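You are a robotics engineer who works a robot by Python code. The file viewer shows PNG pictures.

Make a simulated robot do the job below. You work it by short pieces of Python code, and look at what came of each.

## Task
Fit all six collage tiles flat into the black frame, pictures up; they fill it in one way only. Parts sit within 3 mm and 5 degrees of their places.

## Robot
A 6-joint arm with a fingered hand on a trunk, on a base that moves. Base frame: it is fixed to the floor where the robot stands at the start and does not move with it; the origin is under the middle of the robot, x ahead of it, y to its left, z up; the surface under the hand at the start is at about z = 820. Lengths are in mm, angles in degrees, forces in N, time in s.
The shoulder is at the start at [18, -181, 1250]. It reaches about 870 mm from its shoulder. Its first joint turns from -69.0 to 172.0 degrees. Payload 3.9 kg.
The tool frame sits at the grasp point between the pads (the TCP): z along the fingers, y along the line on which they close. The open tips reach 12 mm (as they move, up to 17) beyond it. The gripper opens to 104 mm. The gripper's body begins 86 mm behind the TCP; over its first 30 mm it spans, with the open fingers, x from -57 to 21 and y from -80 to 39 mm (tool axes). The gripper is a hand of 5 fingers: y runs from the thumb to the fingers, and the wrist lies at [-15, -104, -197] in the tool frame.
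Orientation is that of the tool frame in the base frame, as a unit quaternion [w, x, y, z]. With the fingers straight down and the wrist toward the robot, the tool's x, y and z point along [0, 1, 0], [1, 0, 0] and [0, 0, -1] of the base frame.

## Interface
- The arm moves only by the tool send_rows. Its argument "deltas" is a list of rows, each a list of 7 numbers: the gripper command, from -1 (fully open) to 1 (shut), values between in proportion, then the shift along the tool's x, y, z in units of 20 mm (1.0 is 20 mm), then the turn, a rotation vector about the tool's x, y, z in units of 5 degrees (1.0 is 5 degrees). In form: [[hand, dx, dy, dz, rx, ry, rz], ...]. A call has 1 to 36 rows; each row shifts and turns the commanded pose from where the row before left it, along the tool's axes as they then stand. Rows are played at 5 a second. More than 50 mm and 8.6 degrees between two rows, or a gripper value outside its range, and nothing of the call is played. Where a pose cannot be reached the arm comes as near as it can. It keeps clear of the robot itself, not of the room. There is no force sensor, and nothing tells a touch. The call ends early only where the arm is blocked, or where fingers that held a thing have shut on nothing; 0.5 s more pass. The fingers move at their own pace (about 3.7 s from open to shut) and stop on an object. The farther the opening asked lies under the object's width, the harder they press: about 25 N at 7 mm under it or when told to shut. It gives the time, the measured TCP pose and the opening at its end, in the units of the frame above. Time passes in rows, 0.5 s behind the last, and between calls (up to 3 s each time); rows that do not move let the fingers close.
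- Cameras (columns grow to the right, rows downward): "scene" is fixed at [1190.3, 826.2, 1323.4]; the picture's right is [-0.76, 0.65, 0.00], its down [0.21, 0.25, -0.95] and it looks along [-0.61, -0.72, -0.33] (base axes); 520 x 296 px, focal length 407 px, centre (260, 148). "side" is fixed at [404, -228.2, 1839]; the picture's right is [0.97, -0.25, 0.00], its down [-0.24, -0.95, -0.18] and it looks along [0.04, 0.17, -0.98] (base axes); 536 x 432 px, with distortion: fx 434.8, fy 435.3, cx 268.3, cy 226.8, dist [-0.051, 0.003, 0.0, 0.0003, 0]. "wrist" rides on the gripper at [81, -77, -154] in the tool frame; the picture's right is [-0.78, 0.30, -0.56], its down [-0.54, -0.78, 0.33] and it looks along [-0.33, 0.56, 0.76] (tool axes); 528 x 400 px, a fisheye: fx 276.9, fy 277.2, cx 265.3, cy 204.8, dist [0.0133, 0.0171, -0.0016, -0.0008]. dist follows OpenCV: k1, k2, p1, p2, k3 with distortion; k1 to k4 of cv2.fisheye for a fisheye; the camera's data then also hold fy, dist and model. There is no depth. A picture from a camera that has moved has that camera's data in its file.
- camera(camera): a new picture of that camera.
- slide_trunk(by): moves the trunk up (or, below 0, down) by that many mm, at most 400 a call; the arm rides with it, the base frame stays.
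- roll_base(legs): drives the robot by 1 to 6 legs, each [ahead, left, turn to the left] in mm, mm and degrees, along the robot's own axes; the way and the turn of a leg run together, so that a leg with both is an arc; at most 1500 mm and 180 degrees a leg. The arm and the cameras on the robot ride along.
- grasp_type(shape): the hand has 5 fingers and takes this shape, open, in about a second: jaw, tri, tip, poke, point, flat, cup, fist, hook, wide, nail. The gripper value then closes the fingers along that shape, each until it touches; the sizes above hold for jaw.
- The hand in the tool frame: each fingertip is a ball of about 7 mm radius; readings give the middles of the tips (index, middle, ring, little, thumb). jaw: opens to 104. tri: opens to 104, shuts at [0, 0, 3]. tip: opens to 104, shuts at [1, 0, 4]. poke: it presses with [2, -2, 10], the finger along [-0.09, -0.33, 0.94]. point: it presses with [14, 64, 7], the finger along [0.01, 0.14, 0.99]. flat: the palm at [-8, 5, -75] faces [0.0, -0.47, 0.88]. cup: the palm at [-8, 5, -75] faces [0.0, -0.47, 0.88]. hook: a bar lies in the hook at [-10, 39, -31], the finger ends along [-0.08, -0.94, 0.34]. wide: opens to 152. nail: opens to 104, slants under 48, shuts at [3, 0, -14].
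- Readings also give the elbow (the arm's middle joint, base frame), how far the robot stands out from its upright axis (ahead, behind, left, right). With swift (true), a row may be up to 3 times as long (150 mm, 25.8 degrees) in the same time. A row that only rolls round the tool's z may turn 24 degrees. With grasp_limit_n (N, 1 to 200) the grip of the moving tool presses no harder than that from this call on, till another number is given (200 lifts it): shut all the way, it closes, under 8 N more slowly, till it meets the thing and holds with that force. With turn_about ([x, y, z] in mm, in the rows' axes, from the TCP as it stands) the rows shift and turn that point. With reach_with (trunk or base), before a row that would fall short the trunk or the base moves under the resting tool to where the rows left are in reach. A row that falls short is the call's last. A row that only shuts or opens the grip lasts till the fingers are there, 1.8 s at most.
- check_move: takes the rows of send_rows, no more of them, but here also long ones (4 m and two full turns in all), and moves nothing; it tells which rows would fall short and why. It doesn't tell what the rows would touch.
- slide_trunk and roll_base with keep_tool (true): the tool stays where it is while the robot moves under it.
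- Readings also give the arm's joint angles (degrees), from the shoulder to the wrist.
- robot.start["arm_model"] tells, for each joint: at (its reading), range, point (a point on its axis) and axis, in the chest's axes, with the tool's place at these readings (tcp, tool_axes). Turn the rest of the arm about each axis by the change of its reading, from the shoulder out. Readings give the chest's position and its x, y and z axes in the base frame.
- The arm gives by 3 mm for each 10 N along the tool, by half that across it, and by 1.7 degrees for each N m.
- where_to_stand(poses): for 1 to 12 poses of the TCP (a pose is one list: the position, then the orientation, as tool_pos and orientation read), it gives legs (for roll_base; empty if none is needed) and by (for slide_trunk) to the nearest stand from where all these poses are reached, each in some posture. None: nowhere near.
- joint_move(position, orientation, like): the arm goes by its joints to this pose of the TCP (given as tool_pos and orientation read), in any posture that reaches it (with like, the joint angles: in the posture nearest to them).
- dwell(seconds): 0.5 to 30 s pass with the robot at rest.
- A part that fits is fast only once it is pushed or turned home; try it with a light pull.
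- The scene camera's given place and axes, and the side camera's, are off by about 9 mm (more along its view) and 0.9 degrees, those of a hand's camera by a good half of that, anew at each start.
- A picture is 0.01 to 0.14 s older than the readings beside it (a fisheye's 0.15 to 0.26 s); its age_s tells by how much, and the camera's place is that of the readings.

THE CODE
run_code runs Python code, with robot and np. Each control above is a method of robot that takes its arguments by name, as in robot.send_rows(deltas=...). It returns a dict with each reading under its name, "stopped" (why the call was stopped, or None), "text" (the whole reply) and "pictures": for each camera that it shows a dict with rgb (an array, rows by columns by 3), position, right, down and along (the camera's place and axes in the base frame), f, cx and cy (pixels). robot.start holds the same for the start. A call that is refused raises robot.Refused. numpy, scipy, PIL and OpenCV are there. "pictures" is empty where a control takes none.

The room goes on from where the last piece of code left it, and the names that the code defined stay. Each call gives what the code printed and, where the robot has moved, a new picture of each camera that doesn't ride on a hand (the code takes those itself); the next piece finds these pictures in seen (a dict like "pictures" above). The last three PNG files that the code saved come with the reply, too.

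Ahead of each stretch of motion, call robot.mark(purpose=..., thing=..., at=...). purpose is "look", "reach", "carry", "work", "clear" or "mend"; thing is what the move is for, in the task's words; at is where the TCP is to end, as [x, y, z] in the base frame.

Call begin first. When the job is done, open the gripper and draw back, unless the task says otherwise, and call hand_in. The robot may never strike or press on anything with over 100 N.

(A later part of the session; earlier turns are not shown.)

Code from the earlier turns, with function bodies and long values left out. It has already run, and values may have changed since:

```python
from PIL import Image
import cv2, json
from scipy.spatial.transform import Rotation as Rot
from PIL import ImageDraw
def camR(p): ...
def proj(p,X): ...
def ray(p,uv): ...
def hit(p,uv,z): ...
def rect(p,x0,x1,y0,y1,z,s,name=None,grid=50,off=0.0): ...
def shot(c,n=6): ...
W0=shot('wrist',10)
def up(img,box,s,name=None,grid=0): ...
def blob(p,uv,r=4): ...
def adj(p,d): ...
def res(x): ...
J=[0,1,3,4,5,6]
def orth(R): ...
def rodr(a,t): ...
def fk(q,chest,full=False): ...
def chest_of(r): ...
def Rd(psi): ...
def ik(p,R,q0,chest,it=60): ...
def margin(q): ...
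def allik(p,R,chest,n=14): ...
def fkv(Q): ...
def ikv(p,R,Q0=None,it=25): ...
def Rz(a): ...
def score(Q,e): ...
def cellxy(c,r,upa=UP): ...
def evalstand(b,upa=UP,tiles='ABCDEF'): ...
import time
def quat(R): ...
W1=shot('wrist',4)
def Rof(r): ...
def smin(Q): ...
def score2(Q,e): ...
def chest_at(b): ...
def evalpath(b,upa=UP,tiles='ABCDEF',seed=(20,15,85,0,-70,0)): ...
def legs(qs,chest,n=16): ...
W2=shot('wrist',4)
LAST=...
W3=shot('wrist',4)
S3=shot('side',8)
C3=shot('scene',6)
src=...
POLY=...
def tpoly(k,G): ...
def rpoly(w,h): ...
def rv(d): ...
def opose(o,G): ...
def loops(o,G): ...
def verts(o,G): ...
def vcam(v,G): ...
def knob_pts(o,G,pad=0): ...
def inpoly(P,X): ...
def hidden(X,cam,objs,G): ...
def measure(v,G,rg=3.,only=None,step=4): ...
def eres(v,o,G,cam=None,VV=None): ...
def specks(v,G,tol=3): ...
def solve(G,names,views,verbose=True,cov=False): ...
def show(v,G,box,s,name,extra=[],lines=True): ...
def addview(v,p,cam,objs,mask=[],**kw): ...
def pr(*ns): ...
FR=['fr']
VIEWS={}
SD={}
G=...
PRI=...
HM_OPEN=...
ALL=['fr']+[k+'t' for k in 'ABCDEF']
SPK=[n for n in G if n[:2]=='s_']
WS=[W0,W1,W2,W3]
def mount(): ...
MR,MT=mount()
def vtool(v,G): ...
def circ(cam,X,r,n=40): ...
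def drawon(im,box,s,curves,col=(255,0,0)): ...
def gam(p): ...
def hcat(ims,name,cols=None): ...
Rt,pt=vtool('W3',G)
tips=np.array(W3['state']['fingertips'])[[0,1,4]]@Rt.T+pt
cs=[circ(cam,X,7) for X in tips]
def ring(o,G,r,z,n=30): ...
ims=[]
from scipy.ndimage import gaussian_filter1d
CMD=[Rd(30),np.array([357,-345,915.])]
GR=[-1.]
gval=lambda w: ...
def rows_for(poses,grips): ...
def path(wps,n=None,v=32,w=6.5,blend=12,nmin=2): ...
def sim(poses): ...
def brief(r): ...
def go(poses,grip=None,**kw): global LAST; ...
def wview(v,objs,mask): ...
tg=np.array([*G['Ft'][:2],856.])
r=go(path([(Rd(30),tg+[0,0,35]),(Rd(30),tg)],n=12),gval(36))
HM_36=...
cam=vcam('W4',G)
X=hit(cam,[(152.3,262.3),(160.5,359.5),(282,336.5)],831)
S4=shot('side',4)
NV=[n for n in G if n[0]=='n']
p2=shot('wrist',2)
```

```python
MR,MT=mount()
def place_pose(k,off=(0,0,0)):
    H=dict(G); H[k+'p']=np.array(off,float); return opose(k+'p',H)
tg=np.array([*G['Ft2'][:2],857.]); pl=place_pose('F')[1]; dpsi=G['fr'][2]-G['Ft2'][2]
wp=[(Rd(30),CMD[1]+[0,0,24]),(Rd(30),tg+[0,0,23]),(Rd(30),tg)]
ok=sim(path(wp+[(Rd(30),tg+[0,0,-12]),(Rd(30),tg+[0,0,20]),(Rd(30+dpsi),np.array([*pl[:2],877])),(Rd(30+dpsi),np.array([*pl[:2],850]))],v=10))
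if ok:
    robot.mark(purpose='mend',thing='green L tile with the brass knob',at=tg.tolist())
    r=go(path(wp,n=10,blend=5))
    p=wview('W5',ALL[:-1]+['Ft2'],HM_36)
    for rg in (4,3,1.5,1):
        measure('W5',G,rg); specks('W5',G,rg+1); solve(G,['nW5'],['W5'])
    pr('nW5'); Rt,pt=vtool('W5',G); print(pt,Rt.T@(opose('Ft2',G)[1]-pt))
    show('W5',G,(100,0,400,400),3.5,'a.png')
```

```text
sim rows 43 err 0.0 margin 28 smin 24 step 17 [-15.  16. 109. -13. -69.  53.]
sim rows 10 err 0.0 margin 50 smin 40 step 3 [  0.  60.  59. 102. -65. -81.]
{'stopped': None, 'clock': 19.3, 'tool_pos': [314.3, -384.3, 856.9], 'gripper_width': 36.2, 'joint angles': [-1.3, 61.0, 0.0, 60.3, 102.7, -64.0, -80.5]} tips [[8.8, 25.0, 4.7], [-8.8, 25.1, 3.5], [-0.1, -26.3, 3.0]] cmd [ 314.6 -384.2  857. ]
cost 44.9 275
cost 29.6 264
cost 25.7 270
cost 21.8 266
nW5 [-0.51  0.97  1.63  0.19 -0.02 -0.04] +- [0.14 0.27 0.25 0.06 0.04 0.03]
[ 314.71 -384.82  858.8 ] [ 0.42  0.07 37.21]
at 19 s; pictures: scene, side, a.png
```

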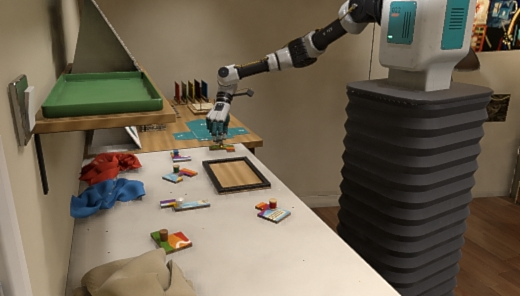

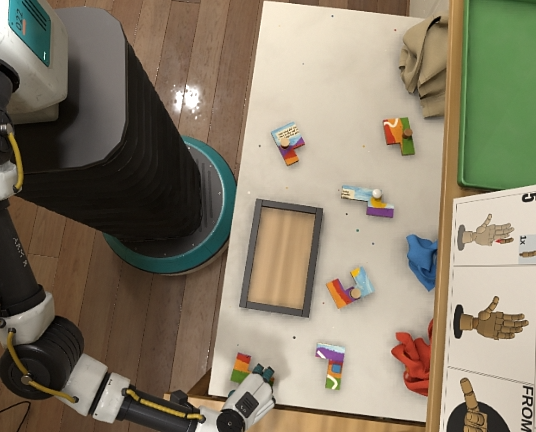

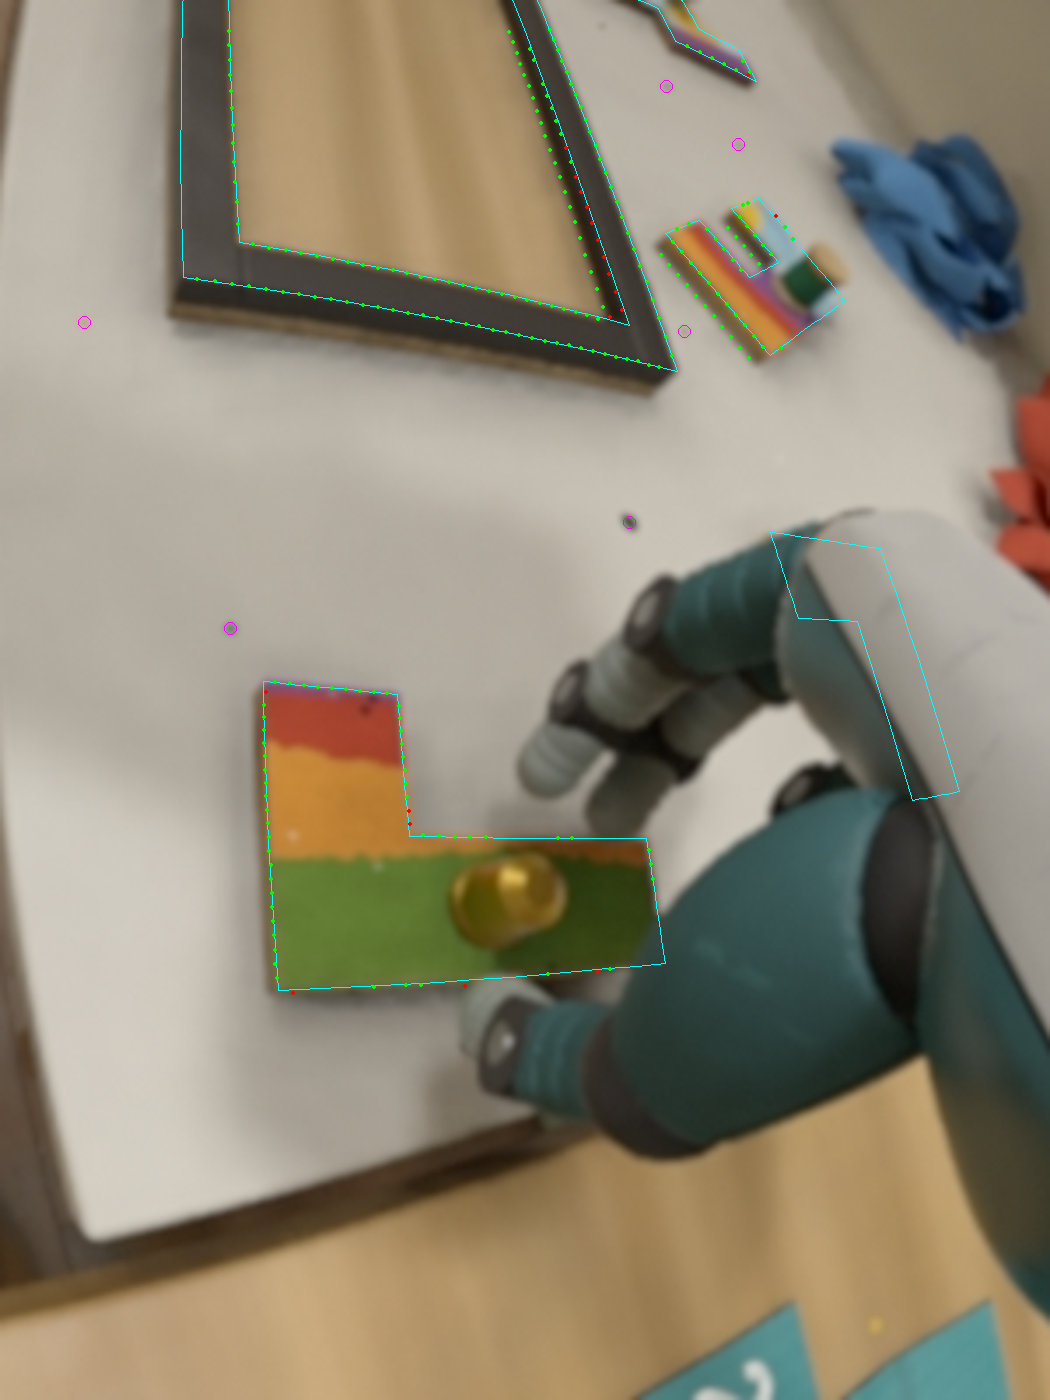

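```python
tg=CMD[1]+CMD[0]@[0.3,-0.9,13.5]
robot.mark(purpose='reach',thing='green L tile with the brass knob',at=tg.tolist())
ps=path([(Rd(30),tg)],n=3)
r=go(ps+[ps[-1]]*2,[gval(36)]*2+[gval(30)]+[1,1],grasp_limit_n=12)
HM_G=[[(241,228),(252,205),(283,168),(335,143),(370,142),(528,250),(528,400),(410,400),(365,305),(295,330),(275,325),(262,312),(238,303),(232,275),(240,262),(241,245)]]
p=wview('W6',ALL[:-1]+['Fh6'],HM_G)
G['Fh6']=np.array([*G['Ft2'][:2],G['zt'][0],0,0,G['Ft2'][2]])
def fitv(v,names,rgs=(4,3,1.5,1)):
    for rg in rgs:
        measure(v,G,rg); specks(v,G,rg+1); VIEWS[v]['sp'].pop('s_r2',None); solve(G,(['n'+v] if VIEWS[v]['cam']=='W' else [])+names,[v],verbose=rg==rgs[-1])
    pr(*(['n'+v] if VIEWS[v]['cam']=='W' else []),*names)
fitv('W6',['Fh6'])
show('W6',G,(140,140,360,340),6,'a.png')
```

```text
sim rows 5 err 0.0 margin 49 smin 38 step 2 [  3.  58.  55.  99. -66. -83.]
{'stopped': None, 'clock': 22.0, 'tool_pos': [313.1, -385.0, 843.2], 'gripper_width': 8.3, 'joint angles': [1.5, 58.5, 0.0, 56.7, 100.4, -65.2, -82.8]} tips [[9.2, 10.1, 3.5], [-9.2, 12.8, 4.5], [-0.1, -12.7, 2.3]] cmd [ 313.7 -384.4  843.5]
cost 21.2 258
nW6 [-0.33  0.69 -0.83  0.06  0.14 -0.01] +- [0.2  0.34 0.34 0.07 0.05 0.04]
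Fh6 [ 311.29 -385.53  824.39   -2.93    1.08  -33.7 ] +- [1.05 0.28 1.68 1.08 1.42 0.48]
at 22 s; pictures: scene, side, a.png
```

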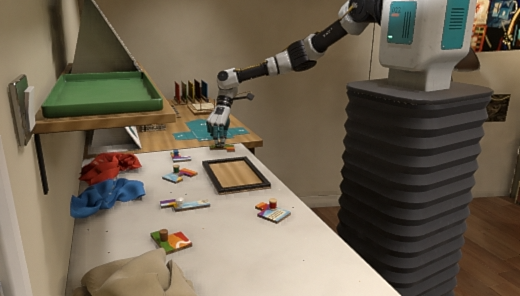

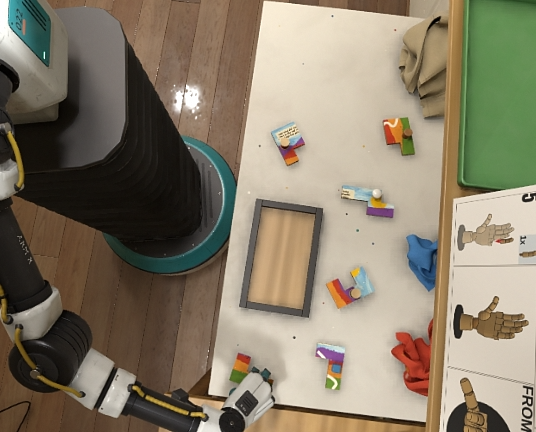

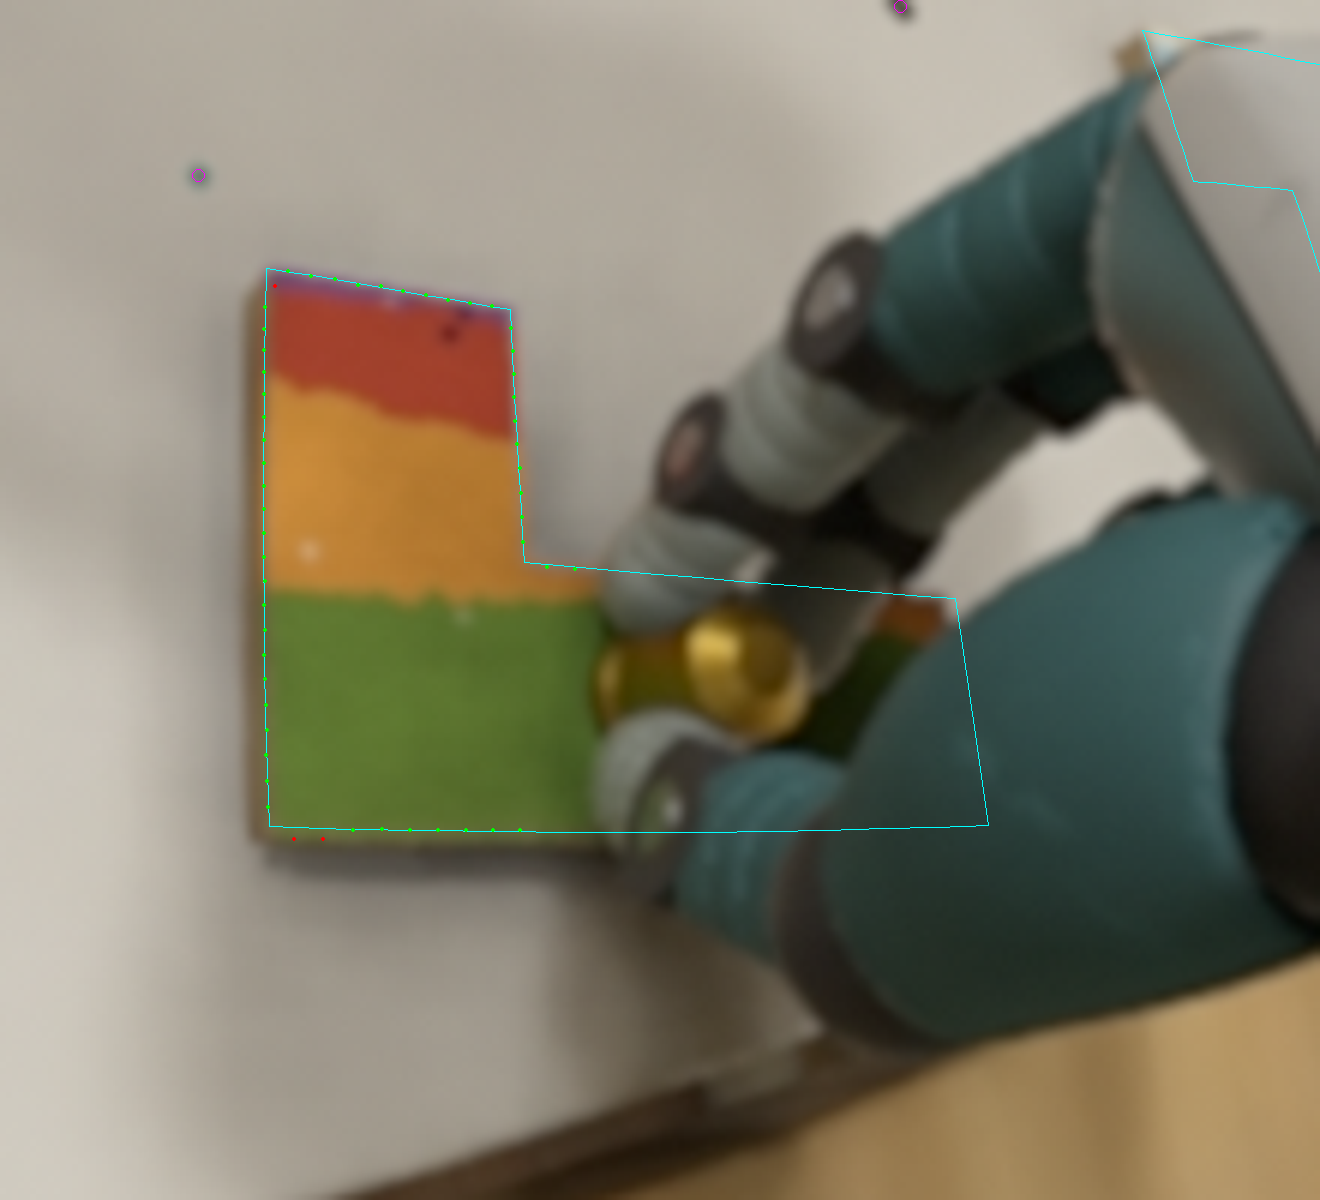

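```python
Rp,pp=place_pose('F',(-3,3,0)); dpsi=G['fr'][2]-(-33.2)
Rt,pt=vtool('W6',G); rel=Rt.T@(np.array([312.5,-385.3,822.3])-pt); print(rel)
Rn=Rd(30+dpsi); tg=pp+[0,0,8.6+7]-Rn@rel; print(tg,30+dpsi)
robot.mark(purpose='carry',thing='green L tile with the brass knob',at=tg.tolist())
ps=path([(CMD[0],np.array([*CMD[1][:2],874])),(Rn,np.array([*tg[:2],874])),(Rn,tg)],v=20,w=4.5,blend=8)
c=robot.check_move(deltas=rows_for(ps,[1]*len(ps))); print(c['text'])
if sim(ps) and 'short' not in c['text'].replace('none falls short','').replace('no row',''):
    r=go(ps)
```

```text
[ 0.28 -0.99 20.5 ]
[ 383.15 -173.13  864.88] -49.558323466881134
every row is in reach
fingertips at the last pose, as now bent (base frame): [[396.0, -175.0, 861.0], [384.0, -189.0, 861.0], [359.0, -184.0, 927.0], [351.0, -191.0, 932.0], [375.0, -164.0, 862.0]]
sim rows 23 err 0.0 margin 30 smin 27 step 19 [-15.  18. 111. -10. -70.  50.]
sim rows 23 err 0.0 margin 30 smin 27 step 19 [-15.  18. 111. -10. -70.  50.]
{'stopped': None, 'clock': 27.7, 'tool_pos': [381.7, -172.1, 864.7], 'gripper_width': 8.4, 'joint angles': [-15.4, 17.8, 0.0, 111.8, -10.2, -70.2, 49.7]} tips [[9.0, 11.1, 4.5], [-9.2, 12.8, 4.5], [0.9, -11.4, 3.2]] cmd [ 383.1 -173.1  864.9]
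at 28 s; pictures: scene, side
```

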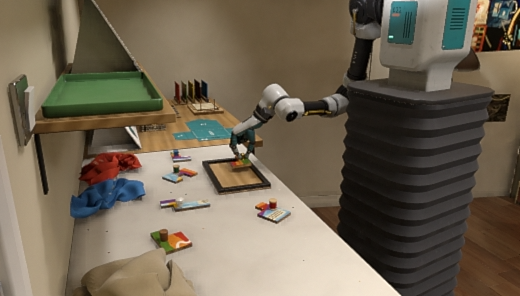

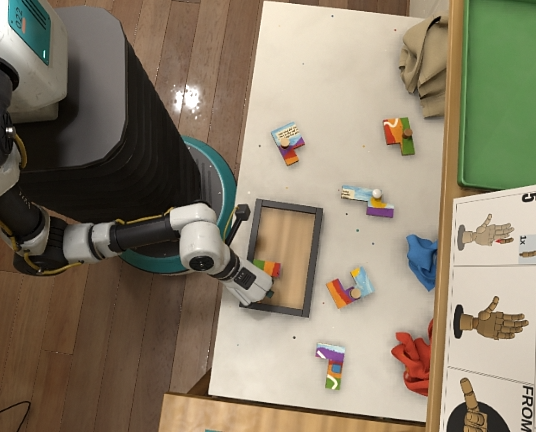

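```python
OBJ=['fr','At','Bt','Ct','Dt','Et']
def hvec(R,t):
    z=R[:,2]; ax=np.cross([0,0,1],z); a=np.degrees(np.arcsin(np.linalg.norm(ax)))*ax/max(np.linalg.norm(ax),1e-9); Y=rv(a).T@R
    return np.array([*t,a[0],a[1],np.degrees(np.arctan2(Y[1,0],Y[0,0]))])
def carry_pose(o_old,v_old,v_new):
    R0,p0=vtool(v_old,G); R1,p1=vtool(v_new,G); R,t=opose(o_old,G); return hvec(R1@R0.T@R,p1+R1@R0.T@(t-p0))
p=wview('W7',OBJ+['Fh7'],HM_G); G['Fh7']=carry_pose('Fh6','W6','W7')
addview('S7',shot('side',8),'S',OBJ+['Fh7'],[],side=(90,65,40)); addview('C7',shot('scene',8),'C',OBJ+['Fh7'],[],side=(70,50,32))
show('W7',G,(0,40,400,400),3.5,'a.png'); hcat([show('S7',G,(230,240,310,320),9,'b.png'),show('C7',G,(200,120,280,200),9,'b.png')],'b.png')
```

```text
at 28 s; pictures: a.png, b.png
```

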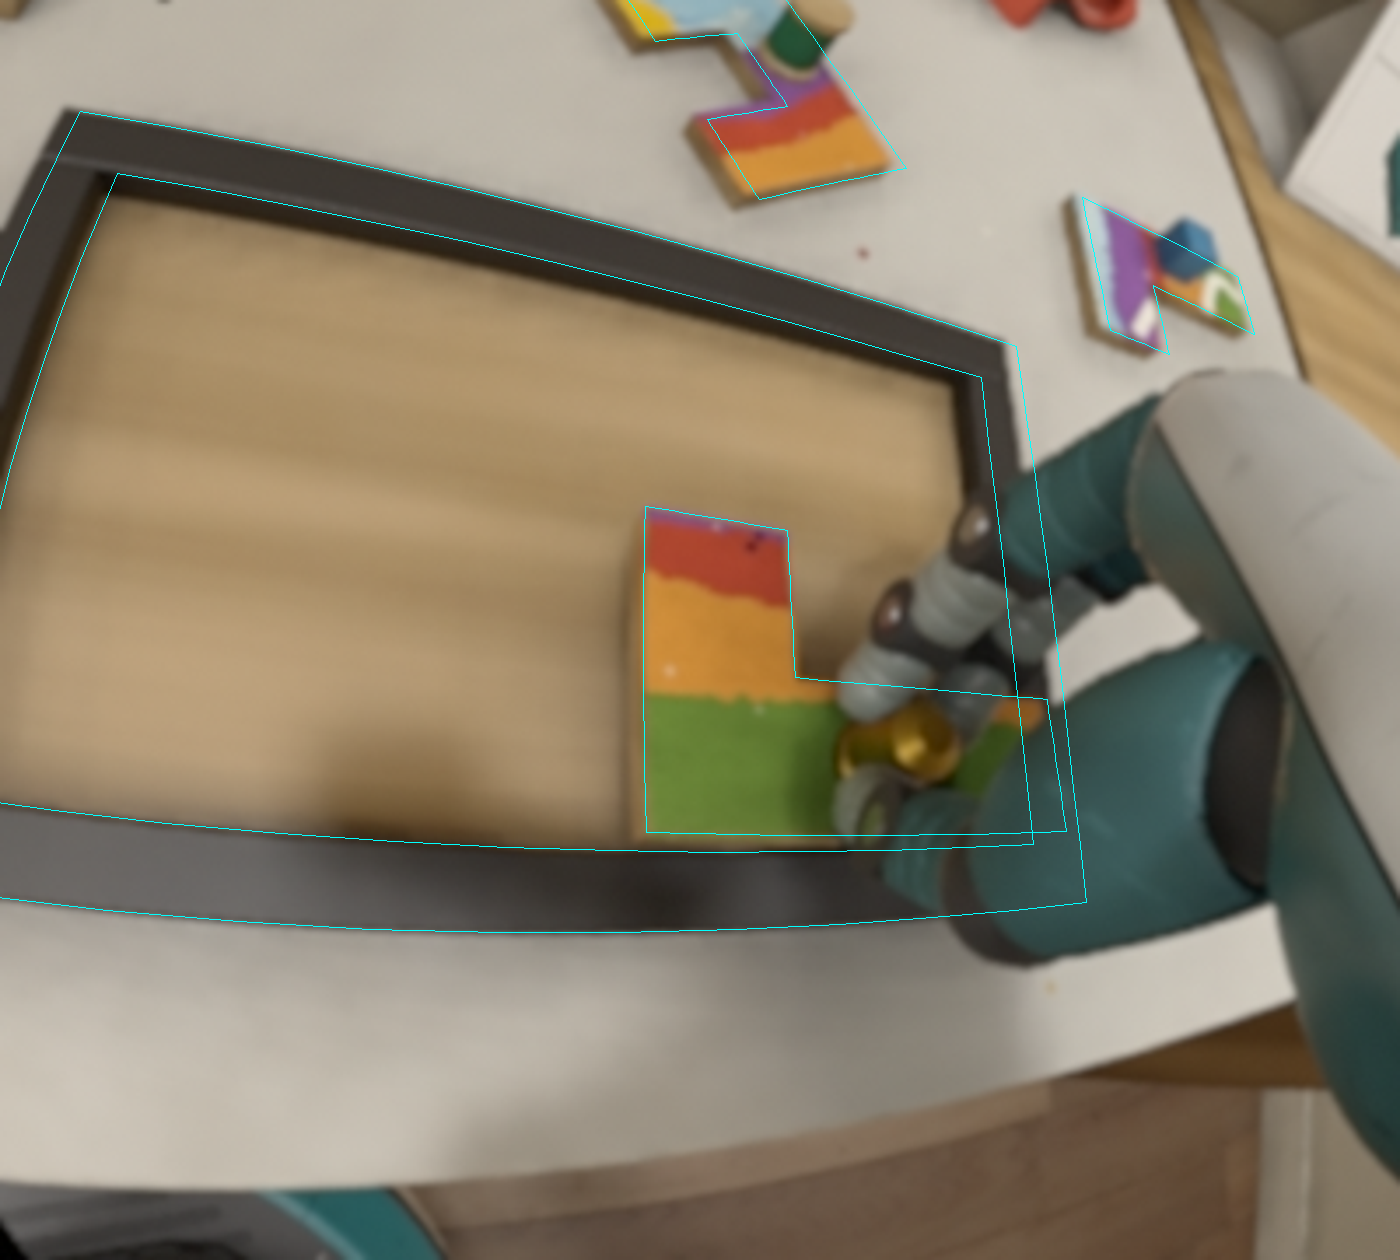

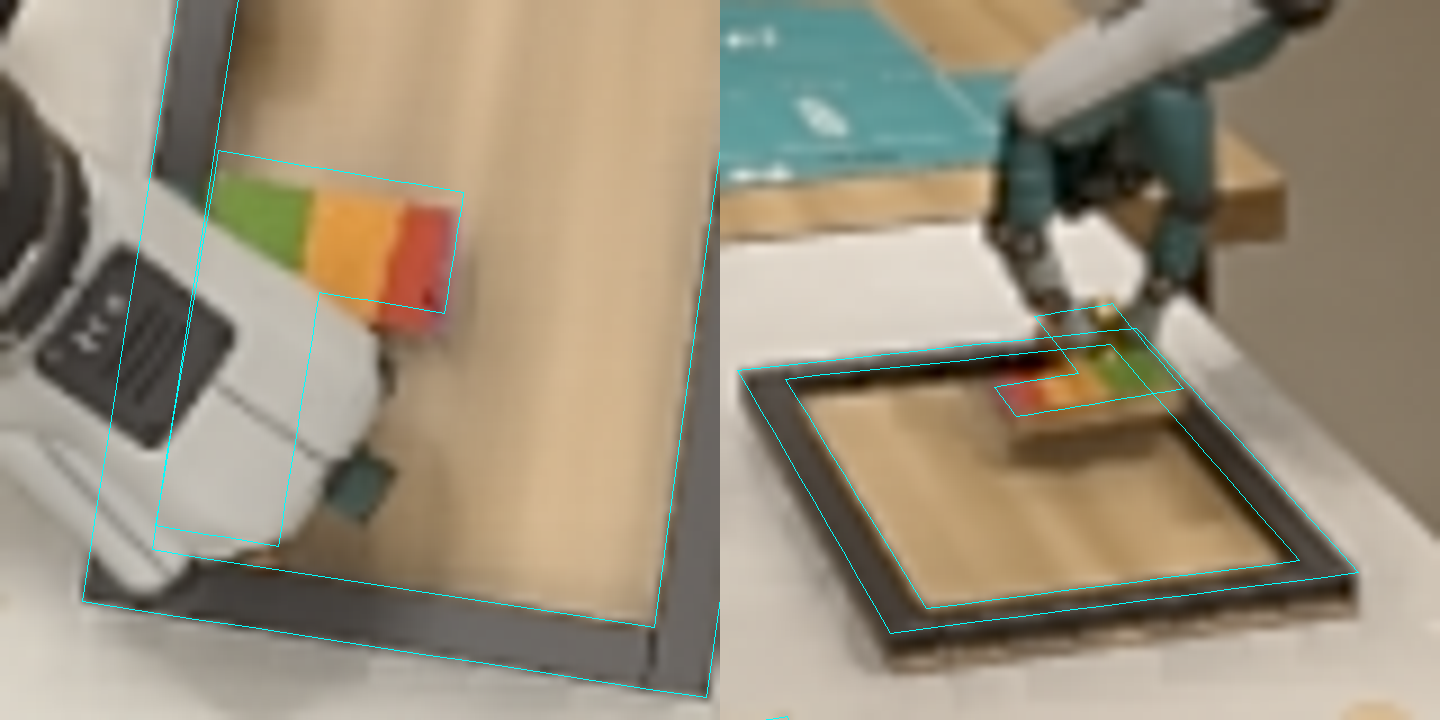

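```python
def vmask(v,G):
    V=VIEWS[v]; cam=vcam(v,G); mask=np.zeros(V['p']['rgb'].shape[:2],np.uint8)
    for P in V.get('mask',[]): cv2.fillPoly(mask,[np.array(P,np.int32)],1)
    for o in V['objs']:
        if o[:2]!='fr': cv2.fillConvexPoly(mask,cv2.convexHull(np.clip(proj(cam,knob_pts(o,G,1)),-2000,2000).round().astype(np.int32)),1)
    return mask
KNOB={'A':(11,33),'B':(10.5,32),'C':(10,34),'D':(11.5,34.5),'E':(13,31),'F':(9,32)}
def knob_pts(o,G,pad=0):
    R,t=opose(o,G); r,h=KNOB[o[0]]; a=np.linspace(0,2*np.pi,20,endpoint=False)
    return np.concatenate([np.c_[(r+pad)*np.cos(a),(r+pad)*np.sin(a),np.full(20,z)] for z in (8,h+pad)])@R.T+t
TEX={'F':('W4','Ft2')}
def texmatch(v,o,G):
    V=VIEWS[v]; cam=vcam(v,G); tv,to=TEX[o[0]]; tc=vcam(tv,G); R,t=opose(o,G); Rt_,tt=opose(to,G); th=G['th'][0]; P=tpoly(o[0],G); isW=V['cam']=='W'
    u=proj(cam,verts(o,G)); Hh,Ww=V['p']['rgb'].shape[:2]; x0,y0=np.maximum(u.min(0).astype(int)-4,0); x1,y1=np.minimum(u.max(0).astype(int)+5,[Ww,Hh]); k=2 if isW else 5
    V.setdefault('tex',{})[o]=np.zeros((0,7))
    if x1-x0<8 or y1-y0<8: return
    U,Vv=np.meshgrid(x0-.5+(np.arange((x1-x0)*k)+.5)/k,y0-.5+(np.arange((y1-y0)*k)+.5)/k)
    def loc(uv):
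        d=ray(cam,uv)@R; c=(cam['position']-t)@R; return c+d*((th-c[2])/d[:,2])[:,None]
    L=loc(np.stack([U,Vv],-1)); ut=proj(tc,L@Rt_.T+tt).reshape(U.shape+(2,)).astype(np.float32)
    T=cv2.remap(VIEWS[tv]['p']['rgb'],ut[...,0],ut[...,1],cv2.INTER_CUBIC)
    Hs=dict(G); Hs['ins']=G['ins']+1.0
    ok=inpoly(tpoly(o[0],Hs),L[:,:2]).reshape(U.shape)&(cv2.remap(vmask(tv,G),ut[...,0],ut[...,1],cv2.INTER_NEAREST,borderValue=1)==0)
    if not isW: T=cv2.GaussianBlur(T,(0,0),.3*k)
    T=cv2.resize(T,(x1-x0,y1-y0),interpolation=cv2.INTER_AREA); ok=cv2.resize(ok.astype(np.float32),(x1-x0,y1-y0),interpolation=cv2.INTER_AREA)>.99
    ok&=vmask(v,G)[y0:y1,x0:x1]==0
    if isW: ok=cv2.erode(ok.astype(np.uint8),np.ones((3,3),np.uint8))>0
    I=V['p']['rgb'][y0:y1,x0:x1]; gy,gx=np.gradient(T,axis=(0,1)); n=7 if isW else 5; obs=[]
    for y in range(0,y1-y0-n+1,n-2):
        for x in range(0,x1-x0-n+1,n-2):
            sl=np.s_[y:y+n,x:x+n]; m=ok[sl]
            if m.sum()<n*n*.6: continue
            Tm,Im=T[sl][m],I[sl][m]; N=len(Tm); g=(Im.mean(0)+5)/(Tm.mean(0)+5); yy,xx=np.nonzero(m)
            A=np.zeros((N,3,7)); A[...,0]=-gx[sl][m]*g; A[...,1]=-gy[sl][m]*g
            for c in range(3): A[:,c,2+c]=Tm[:,c]+5
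            A[...,5]=Tm*(xx-xx.mean())[:,None]; A[...,6]=Tm*(yy-yy.mean())[:,None]
            A=A.reshape(-1,7); b=(Im+5).ravel(); Hm=A.T@A+np.diag([1,1,1e-6,1e-6,1e-6,2e5,2e5]); s=np.linalg.solve(Hm,A.T@b); rms=max(np.sqrt(((A@s-b)**2).mean()),1.)
            w,E=np.linalg.eigh(np.linalg.inv(Hm)[:2,:2]*rms**2*6); wt=(gx[sl][m]**2+gy[sl][m]**2).sum(1)+1e-6; uc=np.array([x0+x+(xx*wt).sum()/wt.sum(),y0+y+(yy*wt).sum()/wt.sum()])
            for j in range(2):
                if w[j]<.3**2 and abs(s[:2]@E[:,j])<1.5: obs.append([*loc(uc)[0,:2],*(uc+E[:,j]*(s[:2]@E[:,j])),*E[:,j],np.hypot(.1 if isW else .2,np.sqrt(w[j]))])
    V['tex'][o]=np.array(obs).reshape(-1,7)
def tres(v,o,G,cam=None):
    O=VIEWS[v]['tex'][o]; R,t=opose(o,G); X=np.c_[O[:,:2],np.full(len(O),G['th'][0])]@R.T+t
    return ((proj(cam or vcam(v,G),X)-O[:,2:4])*O[:,4:6]).sum(1)
s0=src[src.index('def solve'):src.index('def show')].replace("            if V.get('sp'):","""            for o,O in V.get('tex',{}).items():
                if len(O):
                    e=tres(v,o,H,cam)/O[:,6]; r.append(np.sign(e)*np.sqrt(2.25*np.log1p(e*e/2.25))*.7)
            if V.get('sp'):""")
exec(s0)
VIEWS['S7']['mask']=[[(200,240),(240,250),(250,259),(270,273),(275,285),(275,297),(255,303),(246,308),(225,295)]]
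VIEWS['C7']['mask']=[[(228,120),(262,120),(255,152),(250,158),(240,160),(233,157),(228,148)]]
PRI['nW7']=(np.zeros(6),np.array([3,3,3,.3,.3,.3])); fitv('W7',['Fh7'],(5,4,3,1.5,1)); PRI['nW7']=PRI['nW6']
for rg in (1.5,1):
    for v in ('S7','C7','W7'): measure(v,G,rg)
    solve(G,['nW7','Fh7'],['W7','S7','C7'])
pr('Fh7')
def glob(extra=[],skip=('S4',)):
    vs=[v for v in VIEWS if v not in skip]; ob=sorted({o for v in vs for o in VIEWS[v]['objs']})
    solve(G,ob+['cell','ins','th','fd','cS','cC','cW','zt']+['n'+v for v in vs if v[0]=='W']+SPK,vs); pr('cW','zt','cell','ins','th','fd','fr')
    print({v:G['n'+v][:3].round(1).tolist() for v in vs if v[0]=='W'})
t0=time.time(); glob(); MR,MT=mount(); print(time.time()-t0)
pr('Fh7')
for it in range(3):
    for v in ('S7','C7','W7'): measure(v,G,1); texmatch(v,'Fh7',G)
    solve(G,['nW7','Fh7'],['W7','S7','C7']); pr('Fh7')
print([len(VIEWS[v]['tex']['Fh7']) for v in ('S7','C7','W7')],[np.std(tres(v,'Fh7',G)) for v in ('S7','C7','W7')])
H=dict(G); solve(H,['nW7','Fh7'],['W7']); print('wrist only',H['Fh7'],SD['Fh7'])
show('W7',G,(160,130,330,330),6,'a.png'); hcat([show('S7',G,(230,240,310,320),9,'b.png'),show('C7',G,(200,120,280,200),9,'b.png')],'b.png')
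```

```text
cost 105.8 524
nW7 [-1.92 -2.58 -1.53 -0.26 -0.26 -0.21] +- [0.2  0.26 0.18 0.04 0.05 0.03]
Fh7 [ 378.6  -174.74  844.71   -2.87    4.49 -111.93] +- [0.52 1.25 1.96 1.86 1.75 0.75]
cost 176.6 924
cost 150.9 901
Fh7 [ 378.25 -173.96  846.09   -1.7     5.92 -112.46] +- [0.29 0.57 0.98 1.04 0.91 0.51]
cost 307.5 3917
cW [ 3.45  1.69  5.72  0.24 -0.26  0.34] +- [1.68 1.34 2.16 0.1  0.09 0.13]
zt [821.41] +- [2.66]
cell [31.93] +- [0.09]
ins [0.46] +- [0.05]
th [8.26] +- [0.08]
fd [223.81 128.36  15.81   7.33  15.68] +- [0.54 0.32 0.06 0.13 0.12]
fr [ 450.54 -133.75 -112.72] +- [0.94 0.89 0.16]
{'W0': [-0.8, 0.3, 0.4], 'W1': [1.3, 2.6, -1.1], 'W2': [-0.8, -1.3, -1.3], 'W3': [0.5, -0.9, -0.3], 'W4': [0.5, -0.2, 1.7], 'W5': [-0.2, 0.3, 1.8], 'W6': [-0.0, -0.0, -0.6], 'W7': [-0.6, -1.0, -0.7]}
7.910061597824097
Fh7 [ 380.7  -174.39  846.32   -1.09    6.2  -112.5 ] +- [0.99 1.08 2.81 1.01 0.86 0.53]
cost 125.2 1004
Fh7 [ 381.37 -174.63  845.39   -1.6     4.73 -112.53] +- [0.15 0.3  0.65 0.57 0.52 0.24]
cost 136.4 1036
Fh7 [ 381.37 -173.47  845.47    0.63    4.12 -113.35] +- [0.12 0.25 0.52 0.42 0.39 0.16]
cost 125.4 1038
Fh7 [ 381.48 -173.26  844.92    1.73    3.25 -113.33] +- [0.1  0.22 0.44 0.32 0.32 0.12]
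[22, 2, 93] [np.float64(0.4095745514553156), np.float64(0.2207437602733024), np.float64(0.21122675892973003)]
cost 91.5 637
wrist only [ 381.53 -173.23  844.8     1.73    3.19 -113.34] [0.12 0.28 0.54 0.33 0.35 0.12]
at 28 s; pictures: a.png, b.png
```

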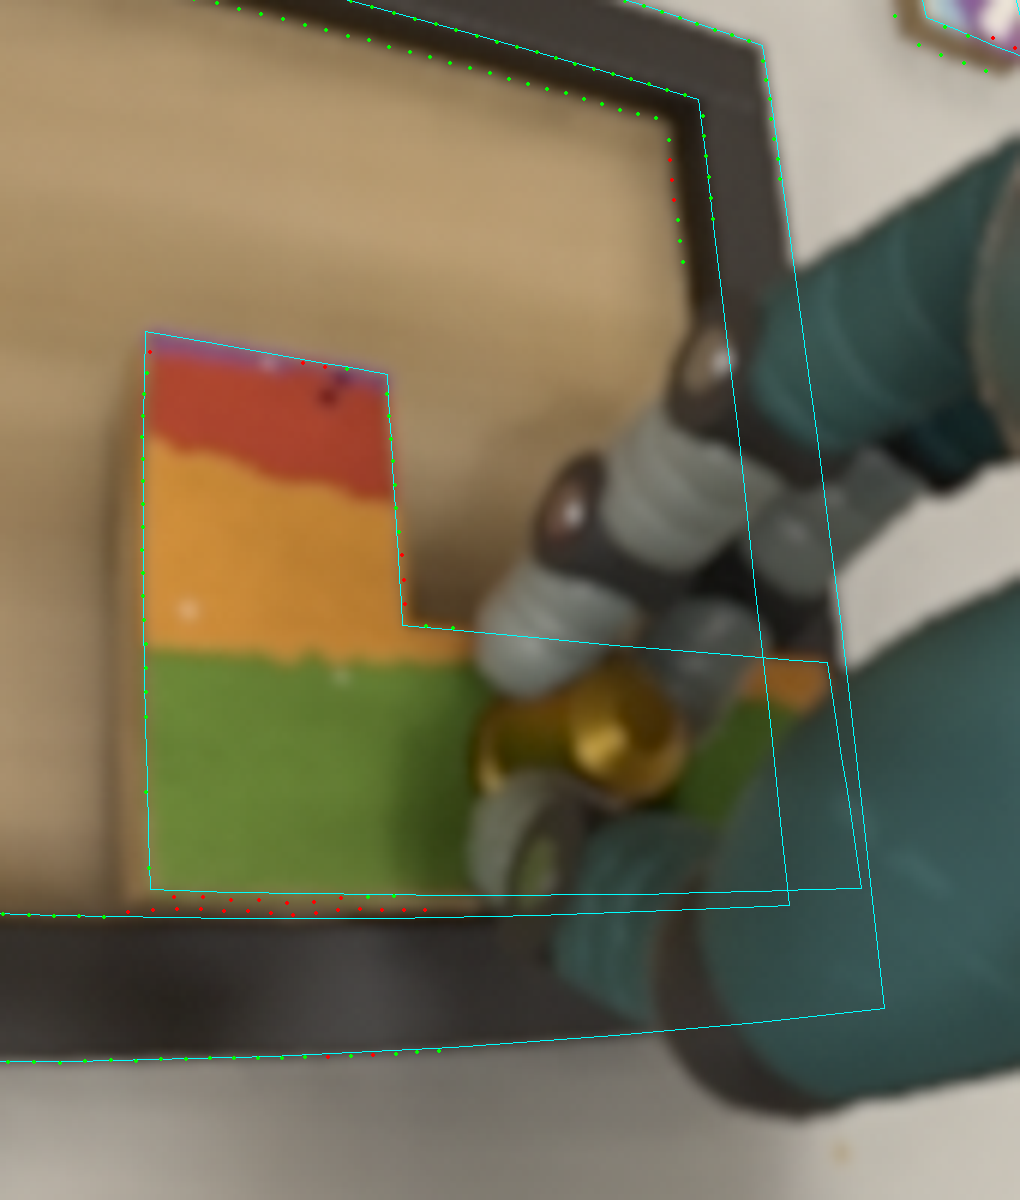

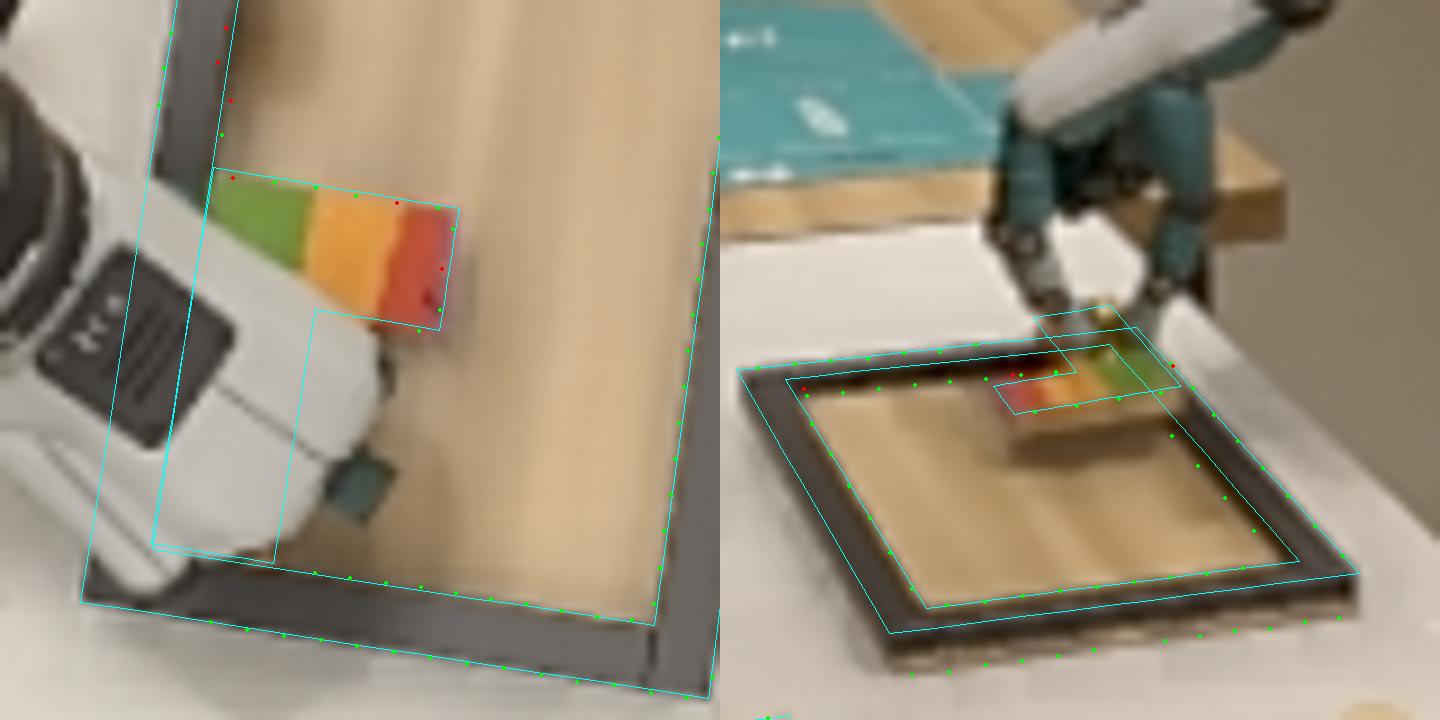

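```python
bb=np.array([1,.70,.38]); bb/=np.linalg.norm(bb); b2=np.cross(bb,[0,0,1]); b2/=np.linalg.norm(b2); CB=np.array([bb,b2,np.cross(bb,b2)])
sm=src[src.index('def measure'):src.index('def eres')]
a=sm.index("                            if w>0:\n"); b=sm.index("                        con=np")
sm=sm[:a]+"""                            if w>0:
                                F1=ndtr((s[None]-w-cs[:,None])/sig); A=np.stack([1-F0,F1,F0-F1],-1); At=A.transpose(0,2,1); yb=y@CB.T; co=np.zeros((29,3,3)); er=np.zeros(29)
                                for ch,(pw,pm) in enumerate(((.12,125.),(.6,0),(.6,0))):
                                    cc=np.linalg.solve(At@A+np.diag([1e-6,1e-6,pw*pw]),At@yb[:,ch:ch+1]+np.array([[0],[0],[pw*pw*pm]])); co[:,:,ch]=cc[...,0]
                                    er+=((A@cc-yb[:,ch:ch+1])**2).sum((1,2))+(pw*(cc[:,2,0]-pm))**2
                            else:
                                A=np.stack([1-F0,F0],-1); At=A.transpose(0,2,1); co=np.linalg.solve(At@A+1e-6*np.eye(2),At@y); er=((A@co-y)**2).sum((1,2))
                            m=er.argmin(); c=cs[m]
"""+sm[b:]
sm=sm.replace("ht=hidden(T+N*.05,cam,V['objs'],G)|","ht=hidden(T+N*3+R[:,2]*.05,cam,[x for x in V['objs'] if x!=o],G)|hidden(T+N*.05,cam,V['objs'],G)|")
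exec(sm)
print(VIEWS['W7']['p']['rgb'][255,176:190].round(), VIEWS['W7']['p']['rgb'][273:286,205].round())
VIEWS['W6']['objs']=OBJ+['Fh6']
for v in VIEWS:
    if v!='S4': measure(v,G,1)
for it in range(2):
    texmatch('W6','Fh6',G); solve(G,['nW6','Fh6'],['W6']); measure('W6',G,1)
texmatch('W5','Ft2',G); texmatch('W3','Ft',G)
glob()
for it in range(3):
    for v in ('S7','C7','W7'): measure(v,G,1); texmatch(v,'Fh7',G)
    solve(G,['nW7','Fh7'],['W7','S7','C7']); pr('Fh7')
    measure('W6',G,1); texmatch('W6','Fh6',G); solve(G,['nW6','Fh6'],['W6']); pr('Fh6')
print(verts('Fh6',G)[:6,2]-G['zt'], carry_pose('Fh6','W6','W7'))
def inframe(o):
    R,t=opose(FR[0],G); return (verts(o,G)[:len(POLY[o[0]])]-t)@R-[0,0,G['fd'][3]]
print(inframe('Fh7'))
for v,o in (('W7','Fh7'),('W6','Fh6')):
    sv=VIEWS[v]['obs'].pop(o); H=dict(G); solve(H,[o],[v]); print('tex only',H[o],SD[o]); VIEWS[v]['obs'][o]=sv
    sv=VIEWS[v]['tex'].pop(o); H=dict(G); solve(H,[o],[v]); print('edge only',H[o],SD[o]); VIEWS[v]['tex'][o]=sv
show('W7',G,(160,130,330,330),6,'a.png')
```

```text
[[106.  84.  57.]
 [ 96.  74.  50.]
 [ 92.  70.  44.]
 [ 97.  73.  45.]
 [108.  81.  50.]
 [114.  86.  51.]
 [111.  86.  47.]
 [106.  88.  44.]
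 [ 97.  93.  40.]
 [ 88.  98.  36.]
 [ 80. 101.  33.]
 [ 76. 102.  31.]
 [ 75. 102.  31.]
 [ 76. 104.  32.]] [[75. 98. 32.]
 [74. 98. 32.]
 [76. 98. 32.]
 [80. 99. 34.]
 [85. 98. 37.]
 [90. 94. 40.]
 [88. 82. 39.]
 [81. 68. 37.]
 [71. 57. 35.]
 [57. 45. 30.]
 [41. 33. 24.]
 [30. 26. 20.]
 [32. 28. 25.]]
cost 42.8 348
cost 37.2 348
cost 387.2 4326
cW [ 3.57  1.6   5.98  0.23 -0.25  0.34] +- [1.64 1.31 2.09 0.1  0.08 0.13]
zt [821.41] +- [2.61]
cell [31.92] +- [0.04]
ins [0.46] +- [0.04]
th [8.28] +- [0.08]
fd [223.69 128.3   15.85   7.34  15.65] +- [0.25 0.15 0.05 0.12 0.11]
fr [ 450.8  -133.78 -112.73] +- [0.91 0.84 0.16]
{'W0': [-0.8, 0.4, 0.4], 'W1': [1.3, 2.7, -1.1], 'W2': [-0.8, -1.2, -1.2], 'W3': [0.5, -0.9, -0.4], 'W4': [0.6, -0.2, 1.7], 'W5': [-0.2, 0.2, 1.9], 'W6': [-0.0, -0.0, -0.6], 'W7': [-0.6, -1.0, -0.6]}
cost 109.5 1033
Fh7 [ 381.83 -173.45  844.38    1.97    2.84 -113.3 ] +- [0.1  0.22 0.42 0.32 0.31 0.12]
cost 36.4 350
Fh6 [ 315.08 -385.49  822.8    -1.06    0.97  -32.99] +- [0.32 0.19 0.54 0.32 0.33 0.12]
cost 110.1 1032
Fh7 [ 381.84 -173.45  844.37    1.96    2.82 -113.3 ] +- [0.1  0.22 0.42 0.31 0.31 0.12]
cost 36.5 348
Fh6 [ 315.08 -385.48  822.78   -1.03    0.98  -32.98] +- [0.32 0.19 0.54 0.32 0.33 0.12]
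cost 109.6 1032
Fh7 [ 381.84 -173.46  844.34    1.96    2.8  -113.3 ] +- [0.1  0.22 0.42 0.31 0.31 0.12]
cost 36.6 348
Fh6 [ 315.07 -385.48  822.78   -1.03    0.98  -32.98] +- [0.32 0.19 0.54 0.32 0.33 0.12]
[0.44 1.98 1.54 0.78 1.07 0.29] [ 382.2  -173.94  844.24    0.9     1.37 -112.74]
[[ 16.29  -0.44  13.4 ]
 [ 15.68 -63.26  17.08]
 [110.52 -64.24  15.93]
 [110.82 -33.29  14.12]
 [ 46.98 -32.63  14.89]
 [ 47.29  -0.76  13.03]]
cost 64.1 572
tex only [ 381.94 -173.71  843.78    1.82    2.55 -113.31] [0.12 0.26 0.55 0.37 0.36 0.14]
cost 53.4 529
edge only [ 381.58 -174.31  845.     -0.18    3.45 -112.43] [0.46 1.62 2.25 2.36 1.46 0.65]
cost 29.6 288
tex only [ 315.13 -385.44  822.59   -0.83    1.13  -32.9 ] [0.26 0.08 0.52 0.37 0.36 0.13]
cost 22.4 255
edge only [ 314.86 -385.59  823.19   -1.86    1.22  -33.39] [1.02 0.22 1.65 1.15 1.38 0.51]
at 28 s; pictures: a.png
```

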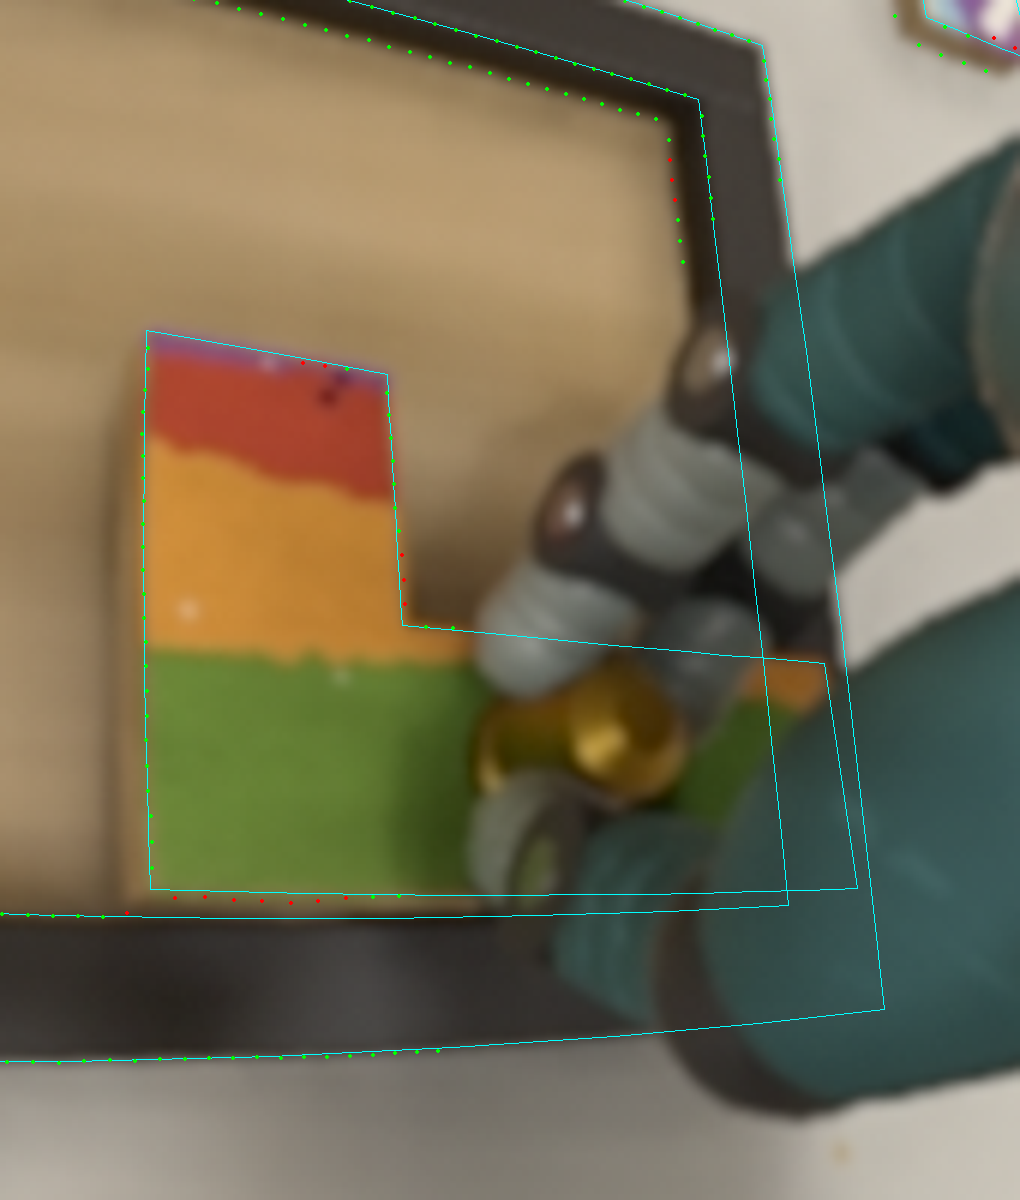

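```python
def target_tool(o,v,off,h):
    R,t=opose(o,G); Rp,pp=place_pose(o[0],off); D=Rp@R.T; Rt,pt=vtool(v,G)
    return (D@CMD[0],CMD[1]+(pp+[0,0,h]+D@(pt-t))-pt)
def relpose(o):
    R,t=opose(o,G); Rp,pp=place_pose(o[0]); return hvec(Rp.T@R,Rp.T@(t-pp))
# hand silhouette for the fixed cameras, from spheres in the tool frame
def hand_mask(cam,v):
    Rt,pt=vtool(v,G); tips=np.array(VIEWS[v]['p']['state']['fingertips']); out=[]
    caps=[(tips[0],8,[9,tips[0][1]+26,-32],11),([9,tips[0][1]+26,-32],11,[9,30,-70],13),(tips[1],8,[-10,tips[1][1]+30,-32],11),([-10,tips[1][1]+30,-32],11,[-11,30,-70],13),(tips[4],9,[0,tips[4][1]-22,-40],14),([0,tips[4][1]-22,-40],14,[0,-35,-90],22),
      ([5,22,-75],20,[-42,20,-75],20),([5,22,-75],20,[-5,-30,-120],28),([-42,20,-75],20,[-30,-30,-120],28),([-30,30,-45],16,[-35,0,-50],18),([-15,-20,-105],36,[-15,-104,-197],45)]
    for a,ra,b,rb in caps: out.append(cv2.convexHull(np.vstack([circ(cam,Rt@np.array(a,float)+pt,ra),circ(cam,Rt@np.array(b,float)+pt,rb)]).round().astype(np.int32))[:,0].tolist())
    return out
NVW=[7]; HELD=['Fh7','W7']
def look_held(k,fixed=True):
    NVW[0]+=1; i=NVW[0]; v='W%d'%i; o='%sh%d'%(k,i)
    wview(v,OBJ+[o],HM_G); PRI['n'+v]=(np.zeros(6),np.array([2,2,2,.25,.25,.25]))
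    for rg in (4,2.5,1.5,1):
        G[o]=carry_pose(HELD[0],HELD[1],v); measure(v,G,rg,only=OBJ); specks(v,G,rg+.5); VIEWS[v]['sp'].pop('s_r2',None)
        if rg<2:
            for x in OBJ:
                if x[1]=='p': texmatch(v,x,G)
        solve(G,['n'+v],[v],False)
    G[o]=carry_pose(HELD[0],HELD[1],v); print('as carried',relpose(o)); vs=[v]
    for rg in (3,2,1,1):
        measure(v,G,rg,only=[o]); texmatch(v,o,G); solve(G,[o],vs,False)
    if fixed:
        for c,nm in (('S','side'),('C','scene')):
            addview(c+str(i),shot(nm,6),c,OBJ+[o],[]); VIEWS[c+str(i)]['mask']=hand_mask(vcam(c+str(i),G),v); vs.append(c+str(i))
    for it in range(2):
        for x in vs: measure(x,G,1); texmatch(x,o,G)
        solve(G,['n'+v,o],vs,False)
    HELD[:]=[o,v]; print('rel',relpose(o),'+-',SD[o],'ntex',len(VIEWS[v]['tex'][o]),'rms',np.std(tres(v,o,G)).round(2)); print(inframe(o).T); print('tool-cmd',vtool(v,G)[1]-CMD[1],'n',G['n'+v])
    show(v,G,(110,110,370,370),5,'a.png')
a=target_tool('Fh7','W7',(-2,2,0),12.5); b=target_tool('Fh7','W7',(-2,2,0),2.5)
robot.mark(purpose='carry',thing='green L tile with the brass knob',at=b[1].tolist())
r=go(path([a,b],n=7,blend=1.5)); look_held('F')
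```

```text
sim rows 7 err 0.0 margin 33 smin 87 step 2 [-17.  16. 109. -14. -63.  52.]
{'stopped': None, 'clock': 29.5, 'tool_pos': [384.0, -171.3, 850.5], 'gripper_width': 7.3, 'joint angles': [-17.0, 15.8, 0.0, 109.2, -14.7, -62.8, 51.1]} tips [[9.1, 10.8, 4.3], [-9.7, 12.1, 3.8], [0.6, -12.8, 3.3]] cmd [ 384.9 -172.1  851.7]
as carried [-1.91  2.23  2.74  0.02 -0.14  0.43]
rel [-1.13  1.74  2.25 -0.45 -1.99 -3.45] +- [0.12 0.22 0.41 0.35 0.32 0.14] ntex 81 rms 0.17
[[ 18.25  14.46 109.08 110.95  47.26  49.19]
 [  4.04 -58.77 -64.47 -33.52 -29.68   2.18]
 [  0.31   0.67   4.01   3.83   1.58   1.4 ]]
tool-cmd [-1.18  0.37 -0.29] n [-1.98 -2.29  0.81  0.01  0.08  0.04]
at 30 s; pictures: scene, side, a.png
```

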